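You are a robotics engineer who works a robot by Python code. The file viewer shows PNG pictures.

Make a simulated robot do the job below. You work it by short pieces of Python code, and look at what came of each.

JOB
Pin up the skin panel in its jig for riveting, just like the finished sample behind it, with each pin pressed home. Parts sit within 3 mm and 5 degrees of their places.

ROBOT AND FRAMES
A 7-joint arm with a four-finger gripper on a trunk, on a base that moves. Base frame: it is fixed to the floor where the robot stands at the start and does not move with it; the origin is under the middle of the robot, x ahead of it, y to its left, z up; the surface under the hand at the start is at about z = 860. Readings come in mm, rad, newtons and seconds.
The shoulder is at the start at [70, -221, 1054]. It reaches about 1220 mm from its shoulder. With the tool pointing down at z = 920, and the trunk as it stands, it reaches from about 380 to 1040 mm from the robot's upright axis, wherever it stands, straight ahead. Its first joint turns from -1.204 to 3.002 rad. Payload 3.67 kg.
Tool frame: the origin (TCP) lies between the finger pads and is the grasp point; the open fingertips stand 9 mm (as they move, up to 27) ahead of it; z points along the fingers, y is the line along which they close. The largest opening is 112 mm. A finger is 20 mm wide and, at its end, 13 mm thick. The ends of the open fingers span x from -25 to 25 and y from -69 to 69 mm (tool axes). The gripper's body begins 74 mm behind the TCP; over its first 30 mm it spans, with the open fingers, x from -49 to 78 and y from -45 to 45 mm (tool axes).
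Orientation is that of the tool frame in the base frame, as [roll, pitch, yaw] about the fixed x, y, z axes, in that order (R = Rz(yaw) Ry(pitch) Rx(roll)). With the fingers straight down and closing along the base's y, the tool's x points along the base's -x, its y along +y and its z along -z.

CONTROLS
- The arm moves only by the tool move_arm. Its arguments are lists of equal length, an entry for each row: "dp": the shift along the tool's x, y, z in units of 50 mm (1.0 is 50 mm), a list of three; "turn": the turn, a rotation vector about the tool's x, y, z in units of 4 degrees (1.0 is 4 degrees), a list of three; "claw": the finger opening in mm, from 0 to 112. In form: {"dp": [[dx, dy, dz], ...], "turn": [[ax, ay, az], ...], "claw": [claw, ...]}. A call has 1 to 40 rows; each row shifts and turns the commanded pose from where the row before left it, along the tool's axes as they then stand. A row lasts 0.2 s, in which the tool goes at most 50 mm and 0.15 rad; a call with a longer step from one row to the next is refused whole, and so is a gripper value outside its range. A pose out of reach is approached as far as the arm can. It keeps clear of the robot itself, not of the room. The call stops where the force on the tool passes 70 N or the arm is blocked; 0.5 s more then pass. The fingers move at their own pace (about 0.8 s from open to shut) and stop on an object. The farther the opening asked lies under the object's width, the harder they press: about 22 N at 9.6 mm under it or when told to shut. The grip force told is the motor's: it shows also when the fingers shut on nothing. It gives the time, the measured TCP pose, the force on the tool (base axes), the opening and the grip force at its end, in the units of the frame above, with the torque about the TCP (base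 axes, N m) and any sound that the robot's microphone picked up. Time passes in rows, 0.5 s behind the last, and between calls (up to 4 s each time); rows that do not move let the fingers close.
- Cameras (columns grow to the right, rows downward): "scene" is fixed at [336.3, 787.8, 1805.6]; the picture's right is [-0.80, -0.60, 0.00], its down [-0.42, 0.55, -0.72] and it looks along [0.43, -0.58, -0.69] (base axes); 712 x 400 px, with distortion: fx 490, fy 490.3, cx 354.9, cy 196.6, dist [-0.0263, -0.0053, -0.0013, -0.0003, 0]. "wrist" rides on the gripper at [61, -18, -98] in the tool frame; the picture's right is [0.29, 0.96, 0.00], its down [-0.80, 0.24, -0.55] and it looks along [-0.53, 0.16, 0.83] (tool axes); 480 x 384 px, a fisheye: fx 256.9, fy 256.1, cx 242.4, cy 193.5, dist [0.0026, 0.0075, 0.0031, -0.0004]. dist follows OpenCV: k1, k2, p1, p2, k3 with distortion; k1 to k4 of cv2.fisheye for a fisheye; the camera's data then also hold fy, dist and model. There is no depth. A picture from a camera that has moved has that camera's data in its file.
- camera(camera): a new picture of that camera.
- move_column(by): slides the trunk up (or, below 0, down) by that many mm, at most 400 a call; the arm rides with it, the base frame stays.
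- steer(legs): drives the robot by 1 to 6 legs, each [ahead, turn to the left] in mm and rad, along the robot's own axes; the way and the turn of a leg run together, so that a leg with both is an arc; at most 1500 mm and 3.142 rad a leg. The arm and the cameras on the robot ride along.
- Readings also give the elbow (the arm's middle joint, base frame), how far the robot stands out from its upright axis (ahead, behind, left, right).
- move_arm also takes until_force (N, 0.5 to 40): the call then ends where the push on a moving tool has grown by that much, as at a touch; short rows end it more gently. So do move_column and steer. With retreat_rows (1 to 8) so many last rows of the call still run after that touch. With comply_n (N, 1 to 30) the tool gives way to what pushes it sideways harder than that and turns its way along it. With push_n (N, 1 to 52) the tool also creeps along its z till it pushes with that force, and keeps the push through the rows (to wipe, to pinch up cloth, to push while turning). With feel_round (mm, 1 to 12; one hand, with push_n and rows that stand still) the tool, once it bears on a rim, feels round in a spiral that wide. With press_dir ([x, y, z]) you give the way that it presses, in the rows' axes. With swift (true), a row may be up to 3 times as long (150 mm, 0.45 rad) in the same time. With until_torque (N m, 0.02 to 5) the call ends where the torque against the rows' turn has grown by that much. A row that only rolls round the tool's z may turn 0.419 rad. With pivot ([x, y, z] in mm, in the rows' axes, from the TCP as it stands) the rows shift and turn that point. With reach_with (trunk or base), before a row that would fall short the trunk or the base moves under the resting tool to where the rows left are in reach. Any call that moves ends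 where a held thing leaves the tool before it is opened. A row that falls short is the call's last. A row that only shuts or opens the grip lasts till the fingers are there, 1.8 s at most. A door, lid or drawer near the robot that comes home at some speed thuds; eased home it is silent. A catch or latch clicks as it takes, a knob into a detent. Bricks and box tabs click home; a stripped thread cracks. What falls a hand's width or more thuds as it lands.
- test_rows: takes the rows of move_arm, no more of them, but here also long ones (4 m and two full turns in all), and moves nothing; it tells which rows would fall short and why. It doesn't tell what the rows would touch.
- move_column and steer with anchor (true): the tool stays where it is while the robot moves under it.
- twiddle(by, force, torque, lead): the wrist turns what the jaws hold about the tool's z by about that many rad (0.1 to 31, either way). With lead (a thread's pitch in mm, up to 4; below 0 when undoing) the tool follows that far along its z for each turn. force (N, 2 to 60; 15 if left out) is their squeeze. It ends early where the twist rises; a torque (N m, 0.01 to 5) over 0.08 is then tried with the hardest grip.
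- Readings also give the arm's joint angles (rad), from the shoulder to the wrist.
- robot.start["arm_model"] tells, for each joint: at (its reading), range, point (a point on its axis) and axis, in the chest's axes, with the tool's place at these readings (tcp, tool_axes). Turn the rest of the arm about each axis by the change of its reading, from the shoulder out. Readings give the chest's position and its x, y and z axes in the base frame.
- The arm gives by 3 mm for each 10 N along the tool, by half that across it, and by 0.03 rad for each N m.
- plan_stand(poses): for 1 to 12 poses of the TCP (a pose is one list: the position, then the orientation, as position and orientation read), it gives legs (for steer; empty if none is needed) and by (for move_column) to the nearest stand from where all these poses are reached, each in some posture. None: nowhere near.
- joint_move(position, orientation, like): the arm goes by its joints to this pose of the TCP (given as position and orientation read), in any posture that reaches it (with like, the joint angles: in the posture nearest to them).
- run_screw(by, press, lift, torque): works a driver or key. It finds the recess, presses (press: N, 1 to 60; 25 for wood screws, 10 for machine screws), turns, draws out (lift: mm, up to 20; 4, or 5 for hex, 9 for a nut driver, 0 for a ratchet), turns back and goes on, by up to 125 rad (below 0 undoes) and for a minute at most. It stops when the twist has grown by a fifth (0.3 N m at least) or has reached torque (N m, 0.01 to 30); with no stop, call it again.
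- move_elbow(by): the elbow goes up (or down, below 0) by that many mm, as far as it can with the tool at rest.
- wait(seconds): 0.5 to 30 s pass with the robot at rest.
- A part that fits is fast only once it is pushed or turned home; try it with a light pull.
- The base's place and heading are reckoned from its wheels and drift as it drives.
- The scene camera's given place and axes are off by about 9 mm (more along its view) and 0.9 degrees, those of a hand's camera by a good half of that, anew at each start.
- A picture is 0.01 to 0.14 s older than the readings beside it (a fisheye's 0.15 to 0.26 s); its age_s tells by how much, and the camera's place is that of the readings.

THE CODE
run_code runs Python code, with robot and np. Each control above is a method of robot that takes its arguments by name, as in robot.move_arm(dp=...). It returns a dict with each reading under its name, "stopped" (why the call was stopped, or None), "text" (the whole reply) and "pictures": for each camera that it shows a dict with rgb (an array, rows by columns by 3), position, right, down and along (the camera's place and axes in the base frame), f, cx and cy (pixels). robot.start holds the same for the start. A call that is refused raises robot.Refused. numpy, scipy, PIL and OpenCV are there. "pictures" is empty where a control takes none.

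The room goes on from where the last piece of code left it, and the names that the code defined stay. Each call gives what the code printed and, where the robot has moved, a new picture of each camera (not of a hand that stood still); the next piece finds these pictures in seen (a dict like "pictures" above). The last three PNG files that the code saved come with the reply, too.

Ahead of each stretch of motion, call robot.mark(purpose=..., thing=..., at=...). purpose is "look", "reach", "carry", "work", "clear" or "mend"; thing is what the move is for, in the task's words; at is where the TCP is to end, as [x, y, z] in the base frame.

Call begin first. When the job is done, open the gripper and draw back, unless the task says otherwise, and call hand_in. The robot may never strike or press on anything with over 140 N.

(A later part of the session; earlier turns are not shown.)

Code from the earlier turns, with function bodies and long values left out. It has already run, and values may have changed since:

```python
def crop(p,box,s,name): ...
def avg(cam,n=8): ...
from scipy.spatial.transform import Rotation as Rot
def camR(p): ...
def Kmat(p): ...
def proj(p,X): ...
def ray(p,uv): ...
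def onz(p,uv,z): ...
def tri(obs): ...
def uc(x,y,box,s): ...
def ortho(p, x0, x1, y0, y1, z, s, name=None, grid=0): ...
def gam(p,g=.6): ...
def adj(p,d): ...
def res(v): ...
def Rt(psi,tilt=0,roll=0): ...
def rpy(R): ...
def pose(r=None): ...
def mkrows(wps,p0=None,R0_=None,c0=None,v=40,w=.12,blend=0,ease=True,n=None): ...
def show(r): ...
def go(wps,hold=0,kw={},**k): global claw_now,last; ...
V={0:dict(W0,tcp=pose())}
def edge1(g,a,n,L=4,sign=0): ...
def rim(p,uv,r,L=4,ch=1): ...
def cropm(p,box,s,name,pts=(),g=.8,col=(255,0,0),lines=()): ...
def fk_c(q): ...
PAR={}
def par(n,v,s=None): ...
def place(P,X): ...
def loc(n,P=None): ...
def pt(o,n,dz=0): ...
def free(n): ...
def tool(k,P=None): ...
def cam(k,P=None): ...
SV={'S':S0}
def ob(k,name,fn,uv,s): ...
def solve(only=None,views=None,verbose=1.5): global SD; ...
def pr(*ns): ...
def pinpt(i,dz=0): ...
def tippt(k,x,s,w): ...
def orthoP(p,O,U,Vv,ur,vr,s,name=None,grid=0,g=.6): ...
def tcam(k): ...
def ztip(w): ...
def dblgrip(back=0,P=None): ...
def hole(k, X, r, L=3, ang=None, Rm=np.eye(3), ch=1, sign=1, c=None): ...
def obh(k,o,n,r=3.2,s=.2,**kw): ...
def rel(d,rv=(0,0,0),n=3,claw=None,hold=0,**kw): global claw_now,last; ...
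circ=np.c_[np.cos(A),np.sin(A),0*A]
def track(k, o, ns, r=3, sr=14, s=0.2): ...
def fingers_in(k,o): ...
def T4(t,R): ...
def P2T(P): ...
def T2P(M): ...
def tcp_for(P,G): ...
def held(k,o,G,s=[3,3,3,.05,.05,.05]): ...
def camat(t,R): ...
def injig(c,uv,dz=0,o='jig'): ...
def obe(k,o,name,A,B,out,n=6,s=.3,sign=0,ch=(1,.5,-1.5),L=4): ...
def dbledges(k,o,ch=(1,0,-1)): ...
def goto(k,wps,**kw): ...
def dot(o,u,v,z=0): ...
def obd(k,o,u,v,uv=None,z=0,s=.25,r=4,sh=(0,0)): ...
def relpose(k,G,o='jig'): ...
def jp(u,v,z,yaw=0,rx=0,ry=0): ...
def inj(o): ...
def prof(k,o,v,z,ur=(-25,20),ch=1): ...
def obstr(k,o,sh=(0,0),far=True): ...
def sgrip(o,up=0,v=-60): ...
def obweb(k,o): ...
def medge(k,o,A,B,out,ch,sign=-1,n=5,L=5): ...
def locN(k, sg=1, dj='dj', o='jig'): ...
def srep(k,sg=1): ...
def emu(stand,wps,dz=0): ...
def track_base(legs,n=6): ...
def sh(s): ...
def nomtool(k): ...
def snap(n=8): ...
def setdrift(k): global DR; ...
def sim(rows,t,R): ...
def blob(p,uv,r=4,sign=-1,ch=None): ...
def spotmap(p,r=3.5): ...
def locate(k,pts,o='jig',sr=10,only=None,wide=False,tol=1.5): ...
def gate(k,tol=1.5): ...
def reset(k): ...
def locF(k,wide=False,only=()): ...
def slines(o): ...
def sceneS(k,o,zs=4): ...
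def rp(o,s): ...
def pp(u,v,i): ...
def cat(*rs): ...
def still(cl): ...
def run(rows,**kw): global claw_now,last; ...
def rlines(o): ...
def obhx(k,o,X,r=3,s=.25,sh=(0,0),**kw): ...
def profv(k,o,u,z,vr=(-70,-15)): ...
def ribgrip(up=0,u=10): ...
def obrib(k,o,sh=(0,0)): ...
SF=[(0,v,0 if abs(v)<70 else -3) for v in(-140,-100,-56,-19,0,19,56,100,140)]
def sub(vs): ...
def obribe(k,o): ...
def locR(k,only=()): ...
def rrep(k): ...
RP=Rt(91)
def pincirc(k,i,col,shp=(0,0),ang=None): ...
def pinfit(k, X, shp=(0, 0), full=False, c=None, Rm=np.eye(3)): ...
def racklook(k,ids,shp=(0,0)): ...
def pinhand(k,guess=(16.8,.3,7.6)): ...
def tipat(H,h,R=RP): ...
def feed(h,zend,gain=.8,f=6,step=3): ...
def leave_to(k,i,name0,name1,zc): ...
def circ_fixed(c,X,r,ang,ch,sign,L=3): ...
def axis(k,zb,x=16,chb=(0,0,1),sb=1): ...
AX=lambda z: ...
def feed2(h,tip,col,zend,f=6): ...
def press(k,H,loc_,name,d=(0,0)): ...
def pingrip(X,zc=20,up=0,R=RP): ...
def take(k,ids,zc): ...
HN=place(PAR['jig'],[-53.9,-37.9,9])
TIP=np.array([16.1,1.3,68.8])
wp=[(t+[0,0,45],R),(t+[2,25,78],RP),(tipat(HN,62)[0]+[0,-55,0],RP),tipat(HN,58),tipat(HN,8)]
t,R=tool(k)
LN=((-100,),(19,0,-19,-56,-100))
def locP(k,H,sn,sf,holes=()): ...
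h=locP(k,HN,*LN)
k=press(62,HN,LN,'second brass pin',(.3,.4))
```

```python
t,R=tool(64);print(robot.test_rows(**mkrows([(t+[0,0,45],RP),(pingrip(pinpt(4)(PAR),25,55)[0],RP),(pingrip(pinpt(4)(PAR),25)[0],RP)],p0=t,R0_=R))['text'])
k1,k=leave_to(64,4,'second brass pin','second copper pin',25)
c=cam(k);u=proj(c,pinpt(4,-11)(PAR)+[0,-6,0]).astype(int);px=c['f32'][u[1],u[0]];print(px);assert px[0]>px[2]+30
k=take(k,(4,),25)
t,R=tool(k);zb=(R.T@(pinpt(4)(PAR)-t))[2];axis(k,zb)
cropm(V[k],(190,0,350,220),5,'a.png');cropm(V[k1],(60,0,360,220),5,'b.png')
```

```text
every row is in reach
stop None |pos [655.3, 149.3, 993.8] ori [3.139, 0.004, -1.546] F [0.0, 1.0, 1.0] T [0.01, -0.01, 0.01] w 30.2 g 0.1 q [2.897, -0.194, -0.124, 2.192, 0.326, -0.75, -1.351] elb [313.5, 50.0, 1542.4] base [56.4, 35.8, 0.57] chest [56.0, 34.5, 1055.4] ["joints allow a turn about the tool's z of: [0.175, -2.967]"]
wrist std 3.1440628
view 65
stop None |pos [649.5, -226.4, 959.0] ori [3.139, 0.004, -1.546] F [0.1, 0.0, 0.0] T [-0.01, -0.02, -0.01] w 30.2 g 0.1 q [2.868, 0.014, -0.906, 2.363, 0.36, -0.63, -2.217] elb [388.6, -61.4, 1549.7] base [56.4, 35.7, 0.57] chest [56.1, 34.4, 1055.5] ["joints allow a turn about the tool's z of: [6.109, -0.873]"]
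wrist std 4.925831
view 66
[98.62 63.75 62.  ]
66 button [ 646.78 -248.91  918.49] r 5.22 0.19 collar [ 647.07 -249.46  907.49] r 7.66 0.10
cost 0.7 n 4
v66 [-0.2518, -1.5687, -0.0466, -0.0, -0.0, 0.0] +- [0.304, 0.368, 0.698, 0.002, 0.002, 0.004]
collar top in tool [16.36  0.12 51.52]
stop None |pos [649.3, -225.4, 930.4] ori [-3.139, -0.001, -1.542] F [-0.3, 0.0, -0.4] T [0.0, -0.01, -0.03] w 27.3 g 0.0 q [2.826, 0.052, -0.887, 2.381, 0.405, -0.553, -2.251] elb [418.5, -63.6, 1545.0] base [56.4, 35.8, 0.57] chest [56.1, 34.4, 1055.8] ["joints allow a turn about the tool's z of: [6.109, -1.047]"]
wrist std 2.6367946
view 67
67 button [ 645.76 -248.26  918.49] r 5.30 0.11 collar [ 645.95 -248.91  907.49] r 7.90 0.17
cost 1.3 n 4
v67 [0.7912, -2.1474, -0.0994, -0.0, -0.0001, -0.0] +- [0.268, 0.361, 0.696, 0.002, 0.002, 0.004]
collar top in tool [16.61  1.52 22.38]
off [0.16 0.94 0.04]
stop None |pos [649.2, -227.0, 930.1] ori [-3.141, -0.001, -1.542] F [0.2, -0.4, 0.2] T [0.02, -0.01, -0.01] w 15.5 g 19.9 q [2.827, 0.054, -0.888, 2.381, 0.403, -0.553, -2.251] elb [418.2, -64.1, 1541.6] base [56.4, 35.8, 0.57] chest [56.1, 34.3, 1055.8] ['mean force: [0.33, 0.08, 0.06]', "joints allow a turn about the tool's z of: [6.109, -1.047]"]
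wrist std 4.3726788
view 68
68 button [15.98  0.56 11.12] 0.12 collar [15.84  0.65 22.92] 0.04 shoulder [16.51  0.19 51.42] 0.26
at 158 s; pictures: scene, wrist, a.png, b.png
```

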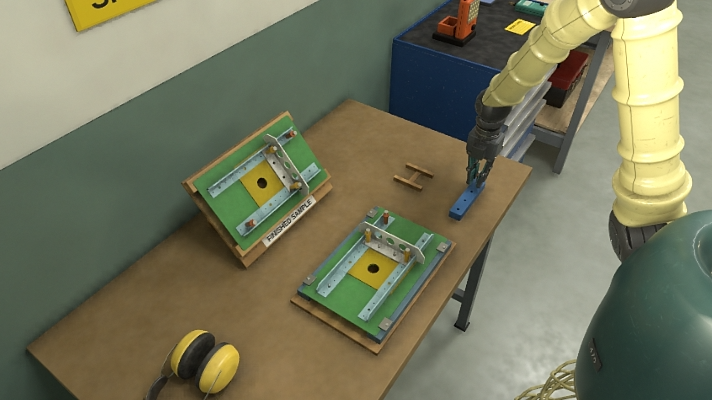

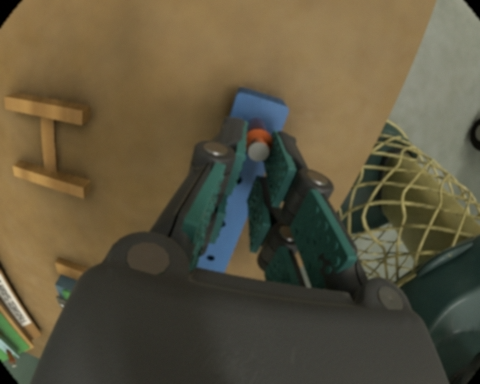

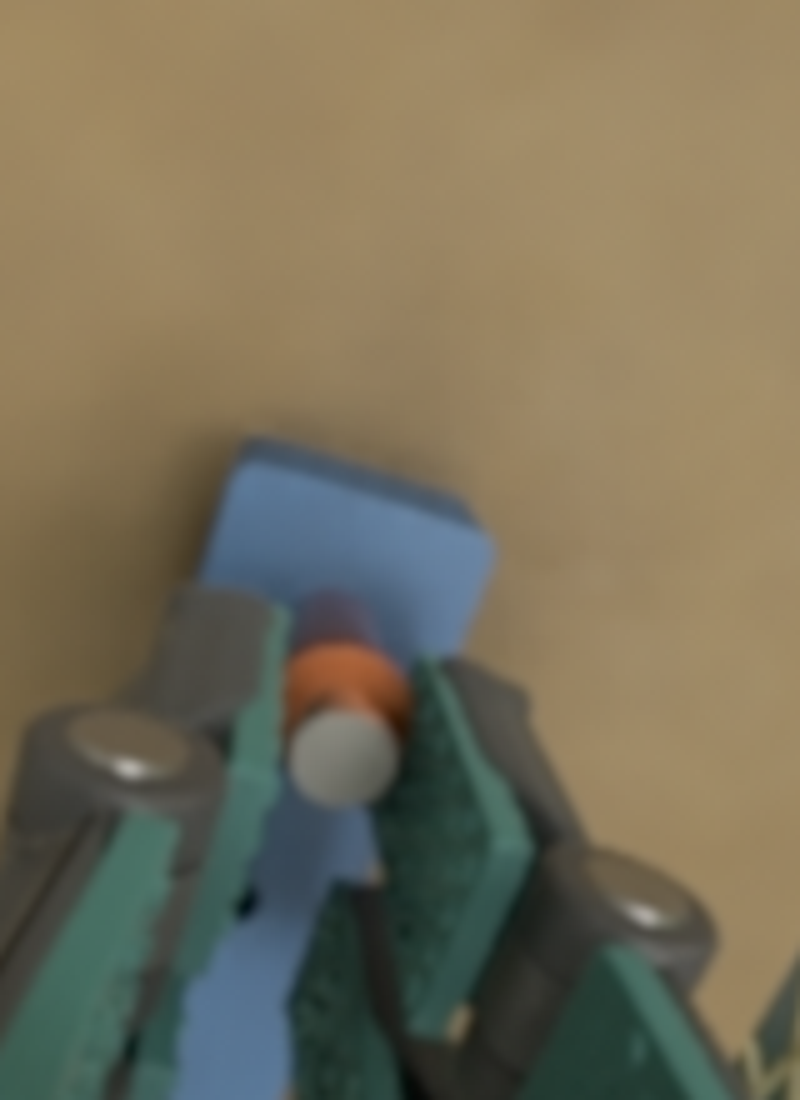

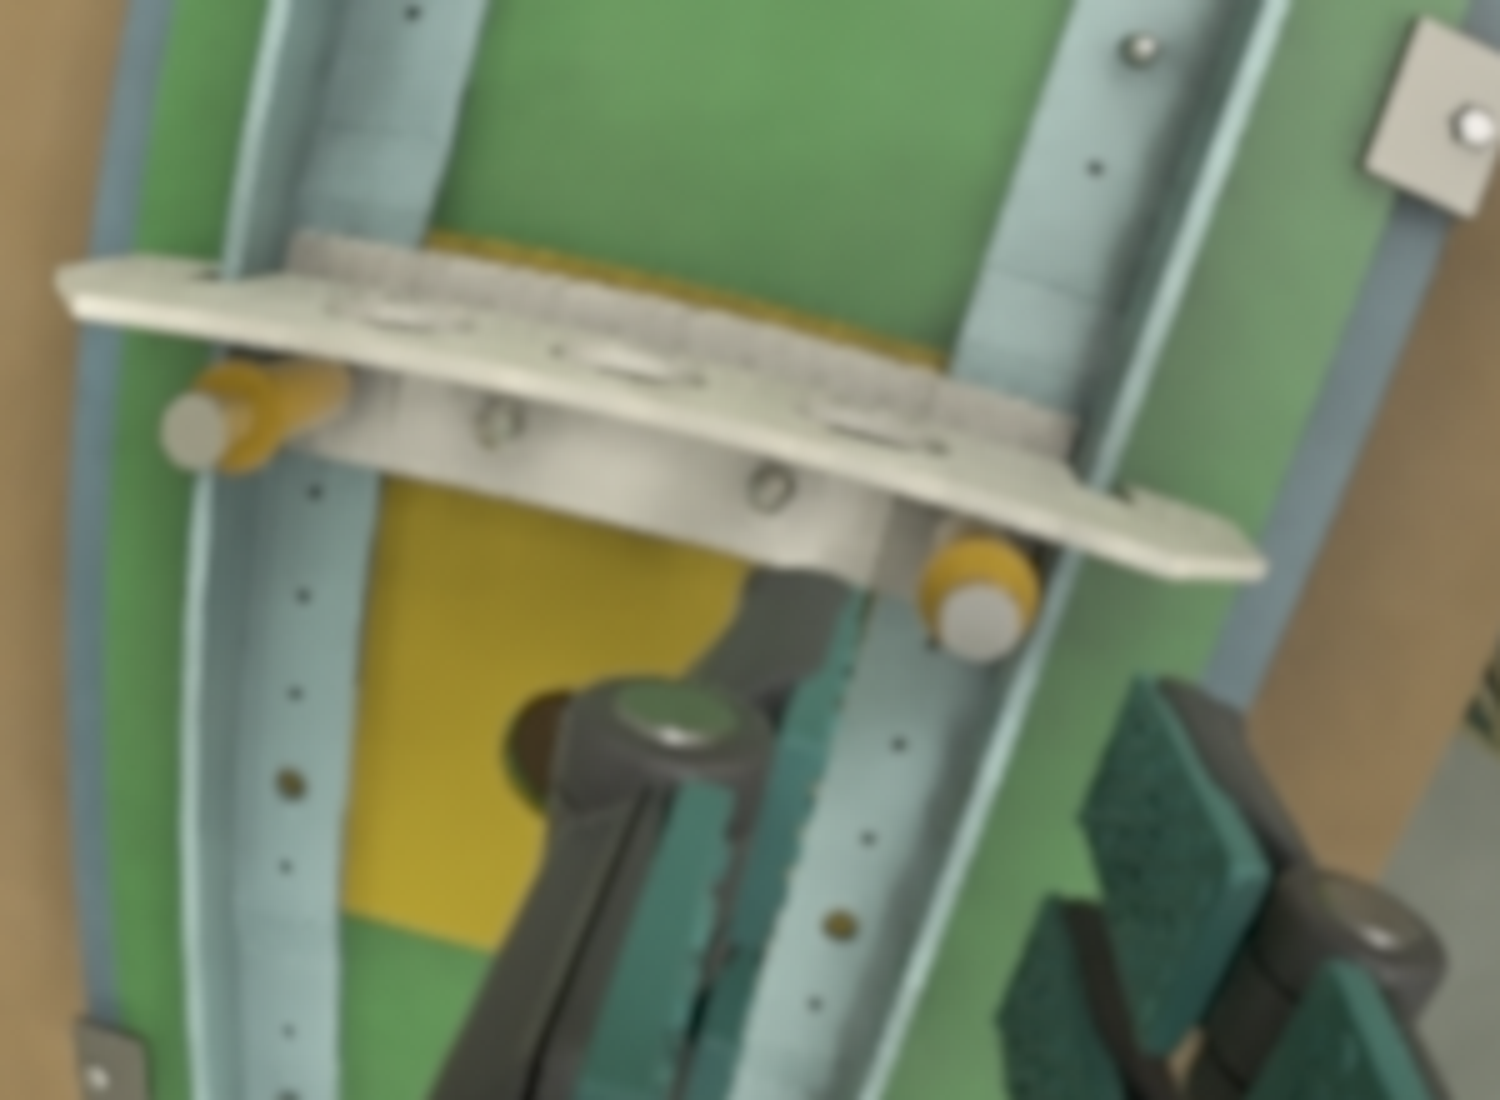

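```python
HL=place(PAR['jig'],[-53.8,119.9,3]);TIP=np.array([16.,.6,66.3])
robot.mark(purpose='carry',thing='second copper pin',at=tipat(HL,-15.5)[0].tolist())
t,R=tool(68)
wp=[(t+[0,0,40],R),(t+[2,28,72],RP),(np.array([655,50,1026.]),RP),(np.array([655,190,1026.]),RP),(tipat(HL,42)[0]+[0,-8,0],RP),tipat(HL,12)]
tx=robot.test_rows(**mkrows(wp+[tipat(HL,-22)],p0=t,R0_=R,v=34,blend=.5))['text'];print(tx);assert tx.startswith('every')
goto(68,wp,v=34,blend=.5)
k=snap(12)
cropm(V[k],(0,0,480,384),3,'a.png',[proj(cam(k),dot(o,*X)(PAR)) for X in SF for o in('sN','sF')])
t,R=tool(k);axis(k,11.1)
cropm(V[k],(235,100,280,150),20,'c.png',[proj(cam(k),t+R@TIP)],lines=[proj(tcam(k),np.array([16,.6,51.2])+5*circ)],g=.9)
```

```text
every row is in reach
stop None |pos [651.8, 304.4, 970.5] ori [-3.141, -0.001, -1.542] F [0.6, -0.1, -1.0] T [-0.03, -0.04, -0.05] w 16.2 g 20.0 q [2.761, -0.195, 0.127, 1.986, 0.19, -0.761, -0.979] elb [364.2, 95.1, 1518.2] base [56.4, 35.8, 0.57] chest [56.0, 34.5, 1055.5] ["joints allow a turn about the tool's z of: [0.175, -3.142]"]
wrist std 2.9734256
view 69
69 button [16.09  0.65 11.1 ] 0.15 collar [15.92  0.58 22.9 ] 0.08 shoulder [14.61 -1.16 51.4 ] 0.34
at 163 s; pictures: scene, wrist, a.png, c.png
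```

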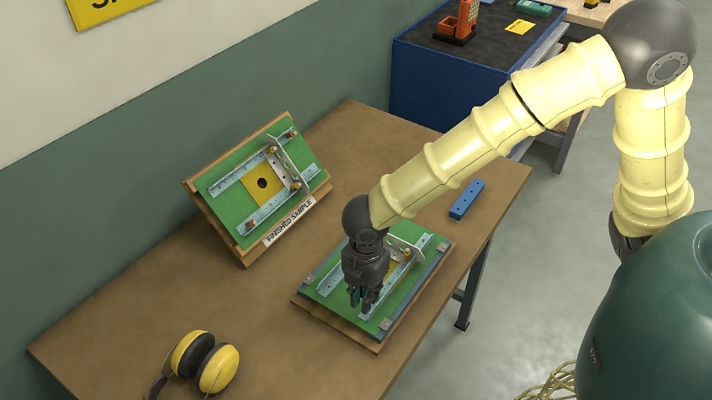

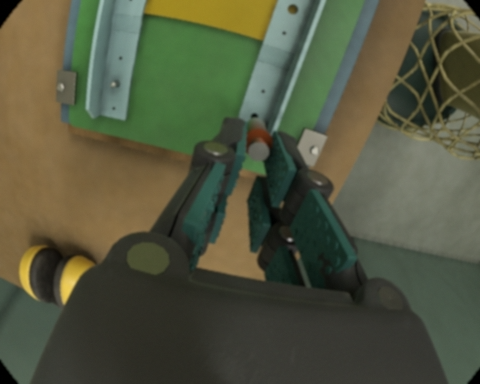

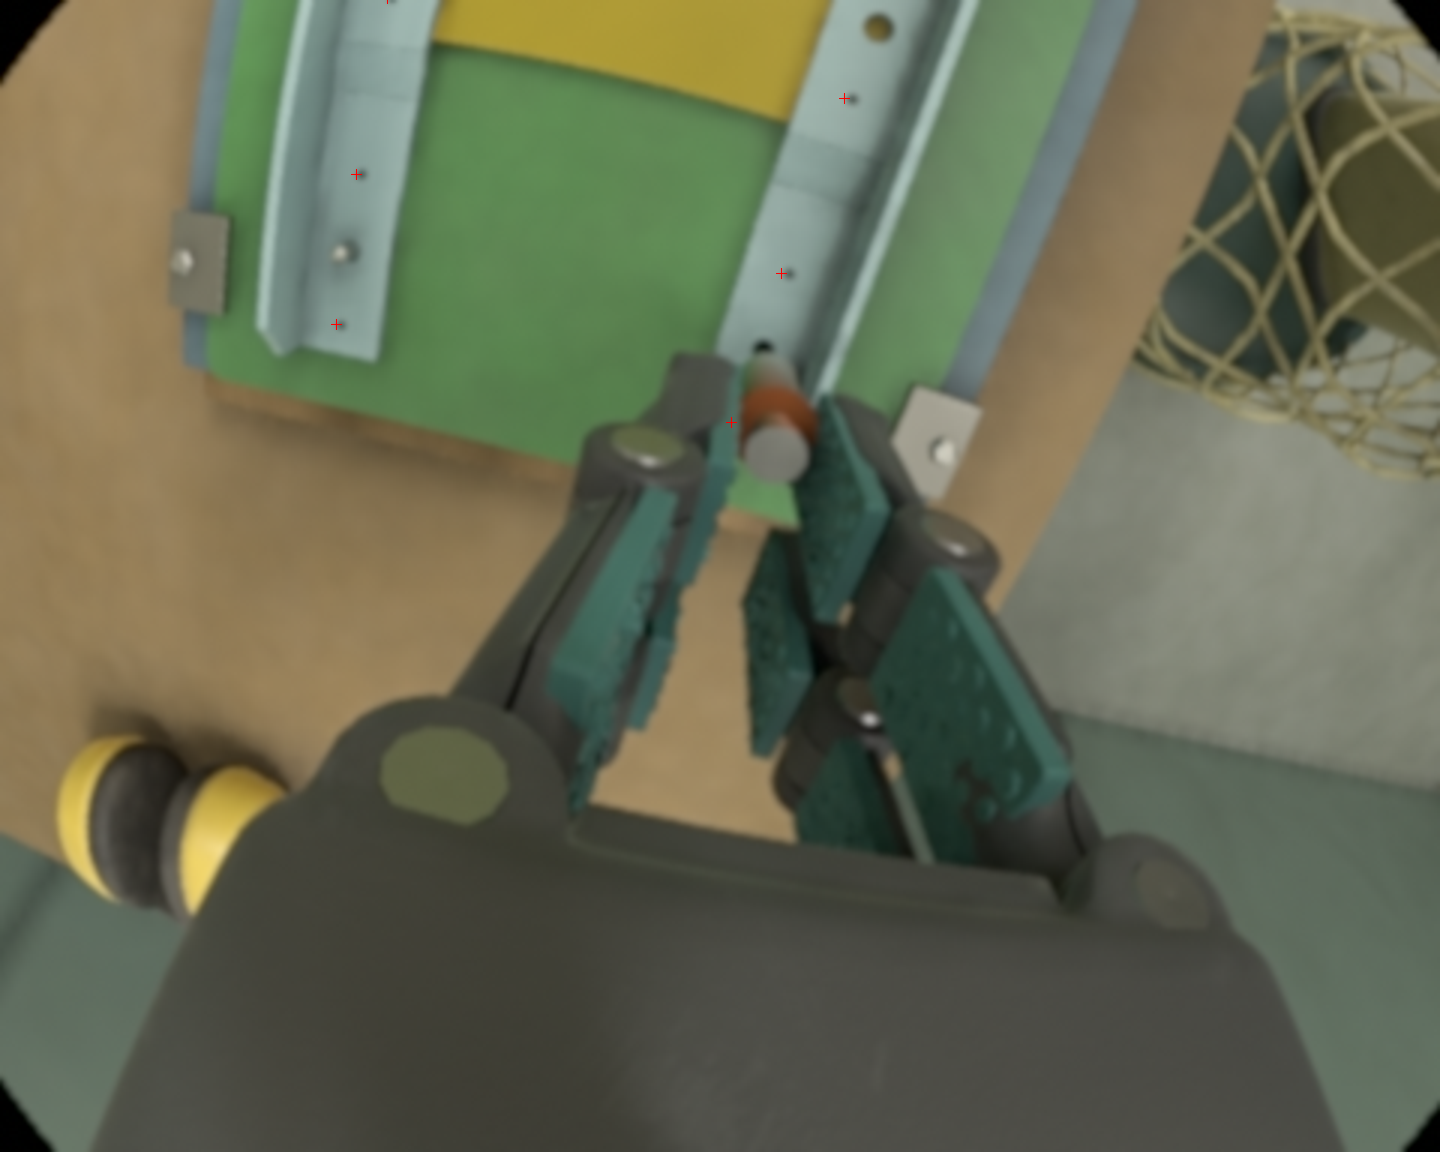

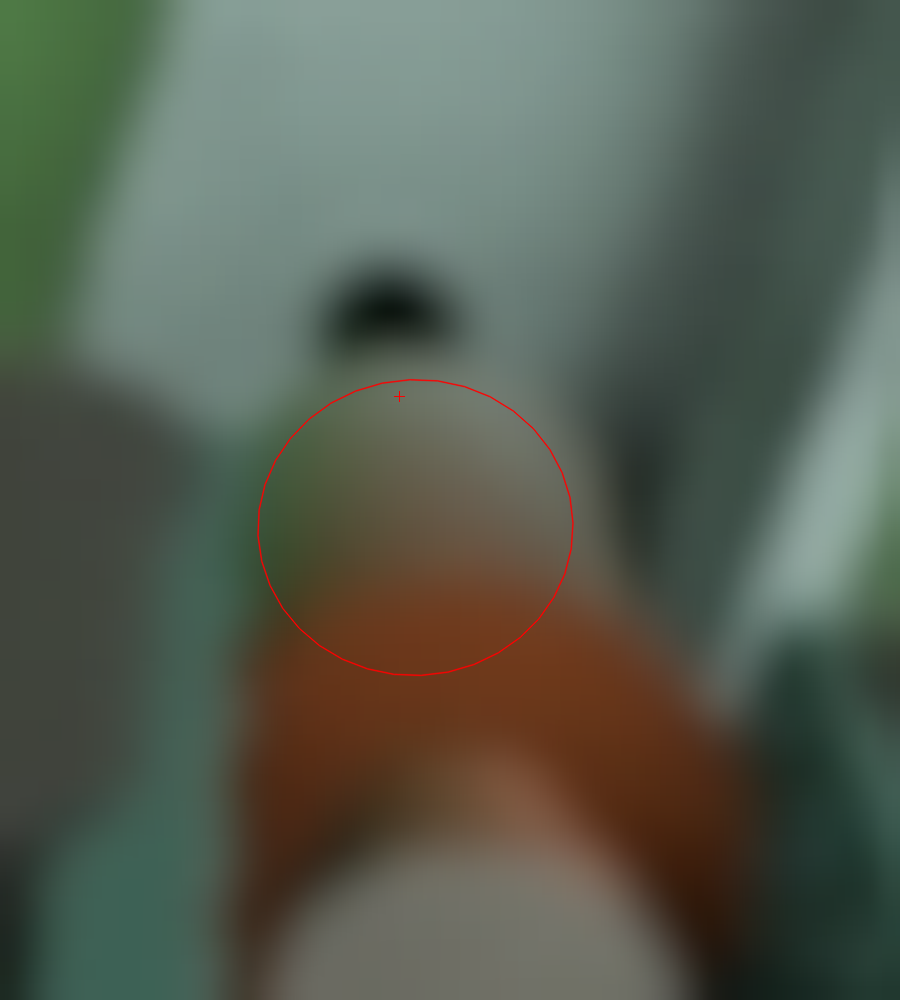

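```python
LL=((56,100),(-100,-140))
h=locP(69,HL,*LL);assert np.abs(h-[16,.6,78]).max()<3
feed2(h,np.array([16.1,.5,66.3]),[15.9,.55],49)
k=snap();h=locP(k,HL,*LL);axis(k,11.1)
cropm(V[k],(225,90,295,170),12,'c.png',lines=[proj(cam(k),HL+2.8*circ)],g=.8)
```

```text
shift [2 0]
cost 1.0 n 4
shift [0 0]
cost 1.4 n 8
cost 1.4 n 8
hole in tool [15.12  0.98 76.27] tool tilt mrad [ 0.29  0.96 -1.38]
stop stopped in row 10: the force on the tool changed by as much as was asked; the commanded pose now lies on the row's line, as far along as the tool got |pos [650.9, 306.2, 949.6] ori [-3.141, 0.001, -1.542] F [-1.1, -0.3, -1.3] T [0.01, 0.01, 0.0] w 15.3 g 20.4 q [2.731, -0.195, 0.131, 1.993, 0.19, -0.723, -0.976] elb [375.1, 103.5, 1505.5] base [56.4, 35.8, 0.57] chest [56.0, 34.6, 1055.4] ["joints allow a turn about the tool's z of: [0.175, -3.142]", "stopped in row 10: the force on the tool changed by as much as was asked; the commanded pose now lies on the row's line, as far along as the tool got"]
wrist std 2.69664
view 70
shift [3 3]
cost 2.1 n 4
shift [-1  1]
cost 3.0 n 8
cost 3.0 n 8
hole in tool [15.83  1.   54.67] tool tilt mrad [-0.56  0.01 -0.96]
70 button [16.31  0.32 11.1 ] 0.12 collar [16.02  0.73 22.9 ] 0.09 shoulder [15.62 -2.24 51.4 ] 0.39
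at 165 s; pictures: scene, wrist, c.png
```

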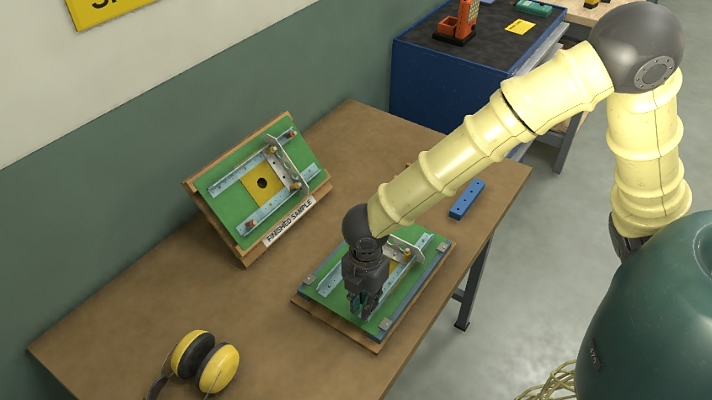

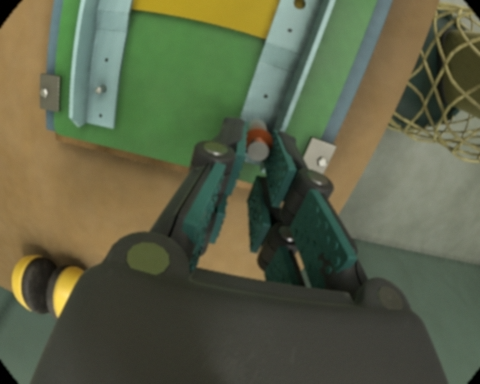

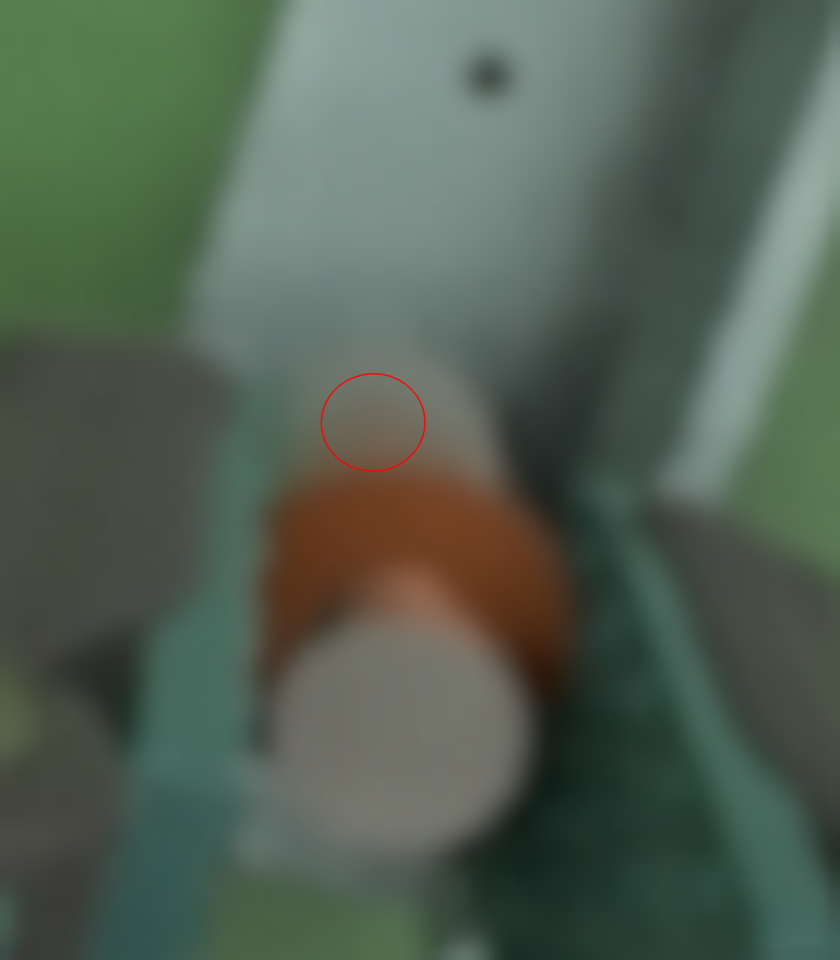

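```python
print(HL, LL, RP)
print(tool(70))
```

```text
[654.27 282.56 893.6 ] ((56, 100), (-100, -140)) [[ 0.02 -1.    0.  ]
 [-1.   -0.02  0.  ]
 [ 0.    0.   -1.  ]]
(array([655.01, 298.41, 948.27]), array([[ 0.02, -1.  , -0.  ],
       [-1.  , -0.02, -0.  ],
       [ 0.  ,  0.  , -1.  ]]))
at 165 s; pictures: none, as the robot has not moved
```

```python
k=press(70,HL,LL,'second copper pin',(-.1,.3)); print(k)
```

```text
stop None |pos [652.3, 305.8, 943.9] ori [-3.138, -0.005, -1.546] F [-0.1, 0.9, 12.5] T [-0.18, -0.03, -0.03] w 15.8 g 20.1 q [2.723, -0.201, 0.129, 1.993, 0.187, -0.712, -0.972] elb [378.6, 105.1, 1508.8] base [56.4, 35.8, 0.57] chest [56.2, 33.6, 1055.6] ['mean force: [-0.42, 0.43, 12.61]', "joints allow a turn about the tool's z of: [0.175, -3.142]", 'heard: snap']
wrist std 3.3475375
view 71
shift [3 1]
cost 1.2 n 4
shift [-1  0]
cost 1.6 n 8
cost 1.6 n 8
hole in tool [16.    1.84 49.45] tool tilt mrad [ 3.62  5.34 -0.96]
stop None |pos [652.4, 305.6, 944.0] ori [-3.141, -0.001, -1.544] F [-0.9, -1.0, -1.9] T [-0.02, 0.01, -0.05] w 15.8 g 20.4 q [2.723, -0.195, 0.131, 1.995, 0.187, -0.712, -0.974] elb [379.3, 103.5, 1504.5] base [56.4, 35.8, 0.57] chest [57.0, 34.2, 1055.9] ['mean force: [-1.05, 0.0, -1.58]', "joints allow a turn about the tool's z of: [0.175, -3.142]"]
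wrist std 3.0405424
view 72
shift [4 2]
cost 2.4 n 4
shift [-1  1]
cost 3.4 n 8
cost 3.4 n 8
hole in tool [15.98  1.73 49.43] tool tilt mrad [-0.05  1.65 -0.9 ]
rise under pull -0.02
72
at 167 s; pictures: scene, wrist
```

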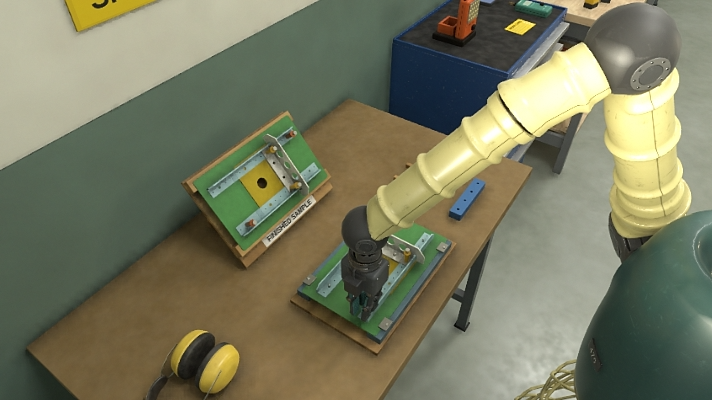

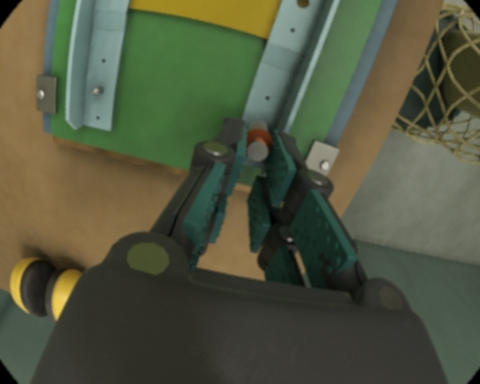

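```python
r=rel([0,0,-1.3],n=1,hold=2);k=snap();h2=locP(k,HL,*LL);print(h2,k)
```

```text
stop None |pos [652.5, 305.6, 944.0] ori [-3.141, 0.001, -1.544] F [-1.0, -0.6, -4.1] T [0.08, 0.0, -0.01] w 15.8 g 20.0 q [2.723, -0.194, 0.133, 1.995, 0.187, -0.71, -0.974] elb [379.3, 103.5, 1504.5] base [56.4, 35.8, 0.57] chest [57.1, 34.3, 1055.9] ['mean force: [-1.2, -0.01, -5.09]', "joints allow a turn about the tool's z of: [0.175, -3.142]"]
wrist std 2.8356712
view 73
shift [4 3]
cost 2.2 n 4
shift [-1  1]
cost 3.0 n 8
cost 3.0 n 8
hole in tool [16.01  1.71 49.45] tool tilt mrad [-0.54 -0.11 -0.88]
[16.01  1.71 49.45] 73
at 168 s; pictures: scene, wrist
```

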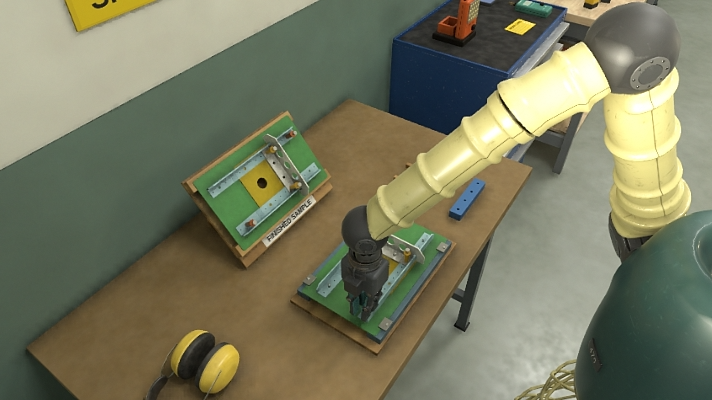

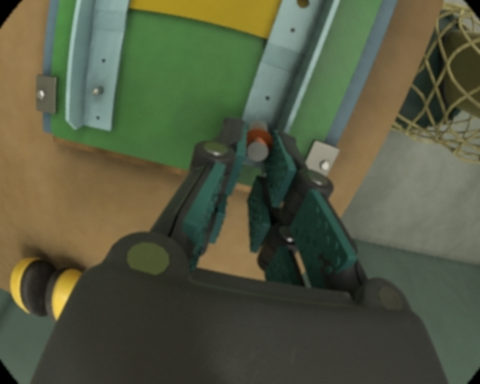

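```python
t,R=tool(k)
robot.mark(purpose='clear',thing='second copper pin',at=[652.5,305.6,1080.0])
r=run(cat(still([24,30]),mkrows([(t+[0,0,55],RP,34),(t+[0,0,135],RP,80)],p0=t,R0_=RP,c0=30,v=30,blend=.6)))
k=snap()
SV['Send']=avg('scene',6); crop(gam(SV['Send'],.8),(280,190,480,360),6,'b.png'); crop(gam(SV['Send'],.8),(170,100,350,280),6,'a.png')
```

```text
stop None |pos [651.4, 305.2, 1081.9] ori [3.141, 0.0, -1.545] F [0.5, -0.4, -0.6] T [0.02, 0.01, 0.02] w 80.5 g 0.0 q [2.89, -0.168, 0.131, 1.897, 0.155, -0.976, -0.949] elb [321.1, 48.3, 1543.9] base [56.4, 35.8, 0.57] chest [57.1, 34.3, 1056.2] ["joints allow a turn about the tool's z of: [0.175, -2.967]"]
wrist std 4.418154
view 74
scene std 0.67118084
at 171 s; pictures: scene, wrist, b.png, a.png
```

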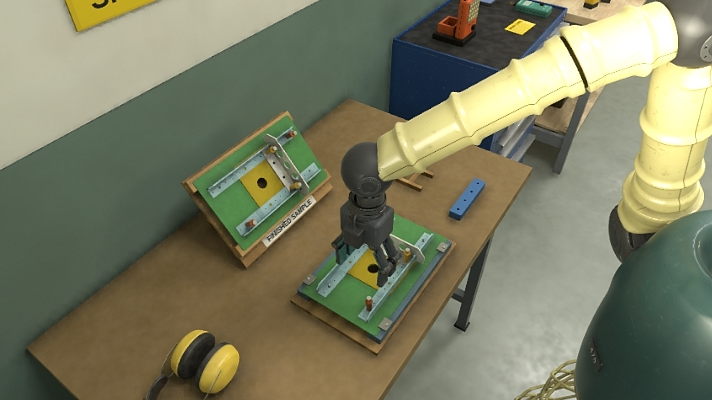

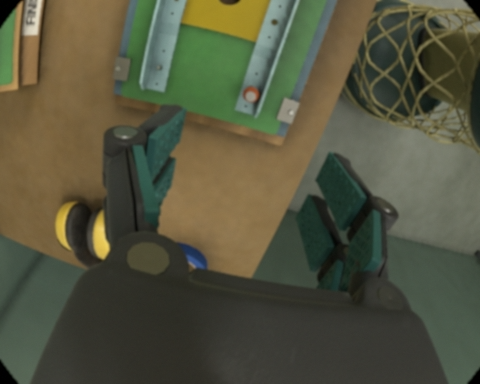

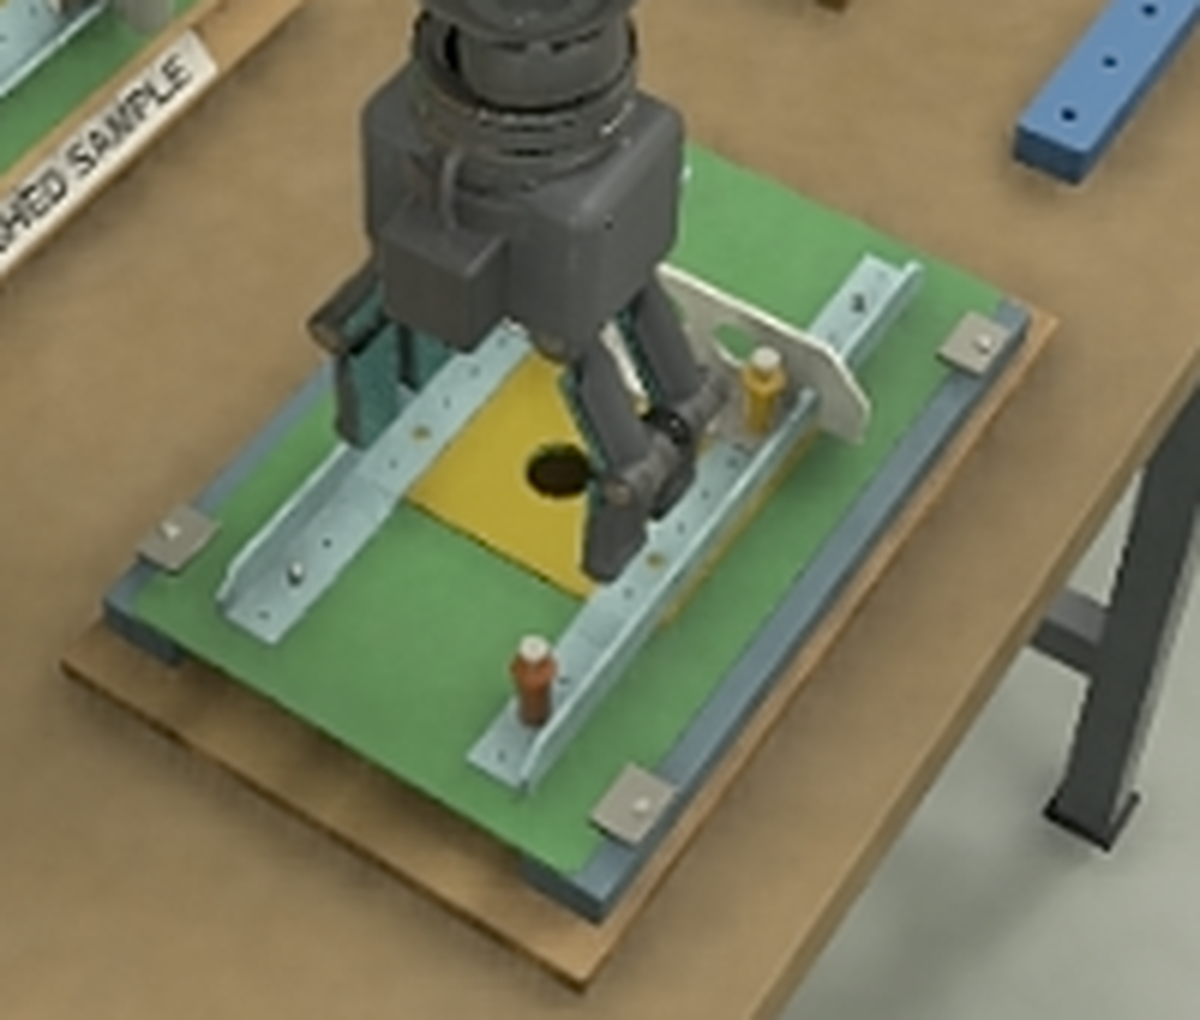

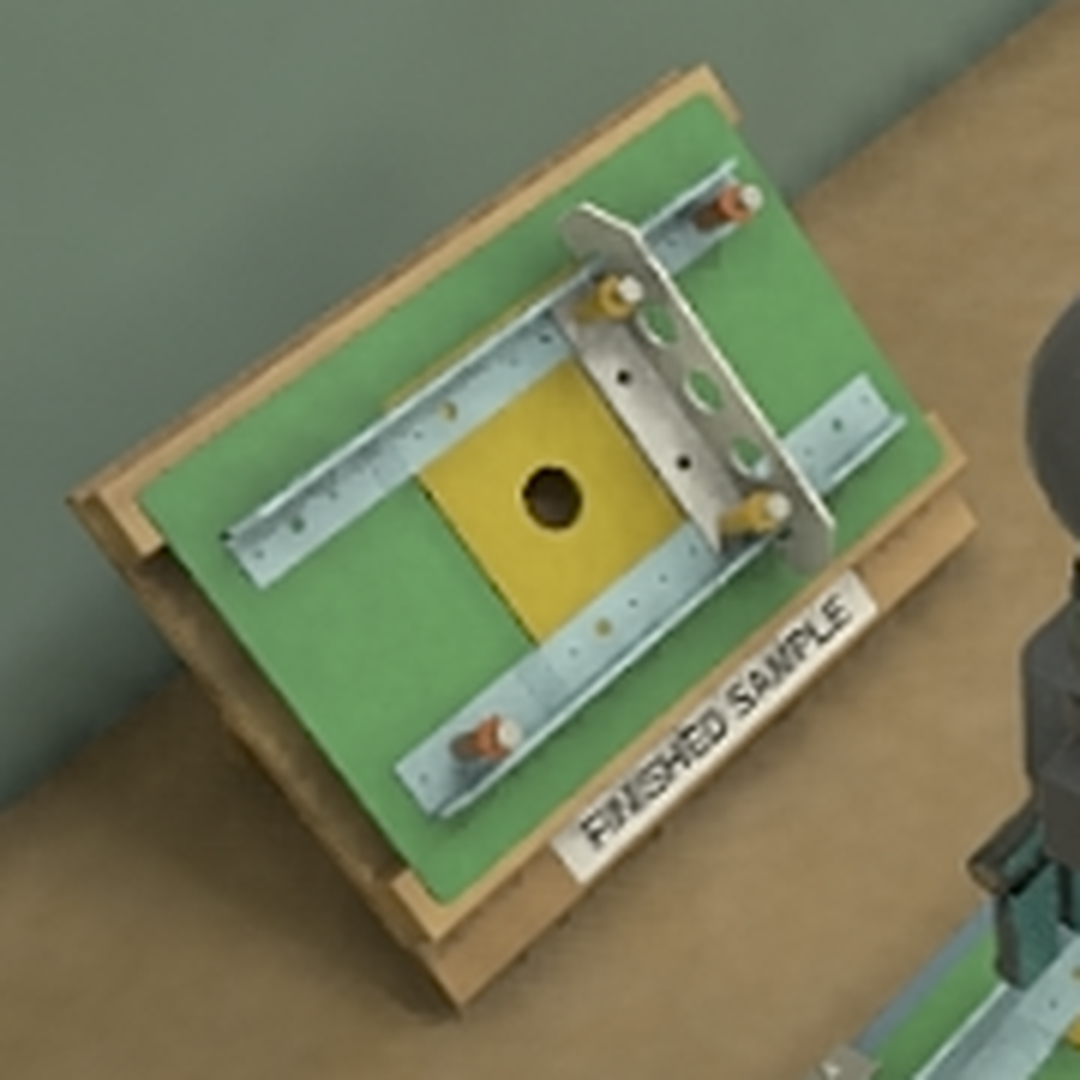

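```python
from PIL import Image
ims=[np.clip(np.asarray(V[i]['rgb']),0,255).astype(np.uint8) for i in range(61,70)]
Image.fromarray(np.vstack([np.hstack(ims[i:i+3]) for i in (0,3,6)])).save('a.png')
```

```text
at 171 s; pictures: a.png
```

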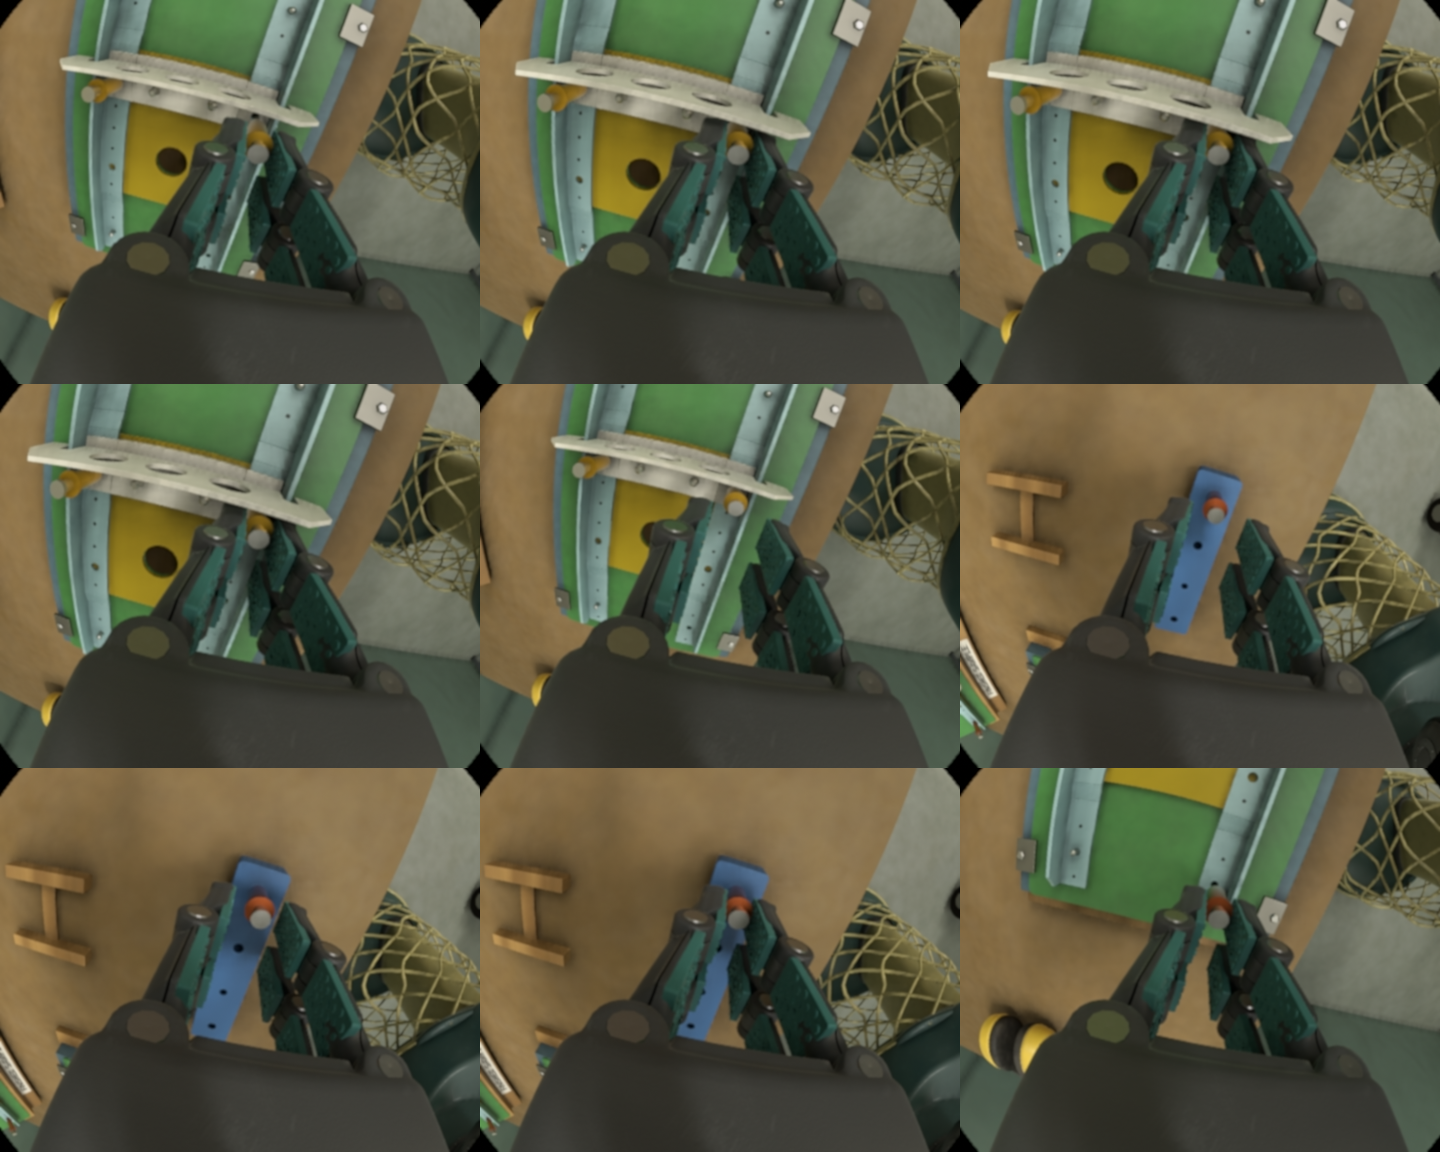

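Request:
hand_in()

```text
Handed in.
```

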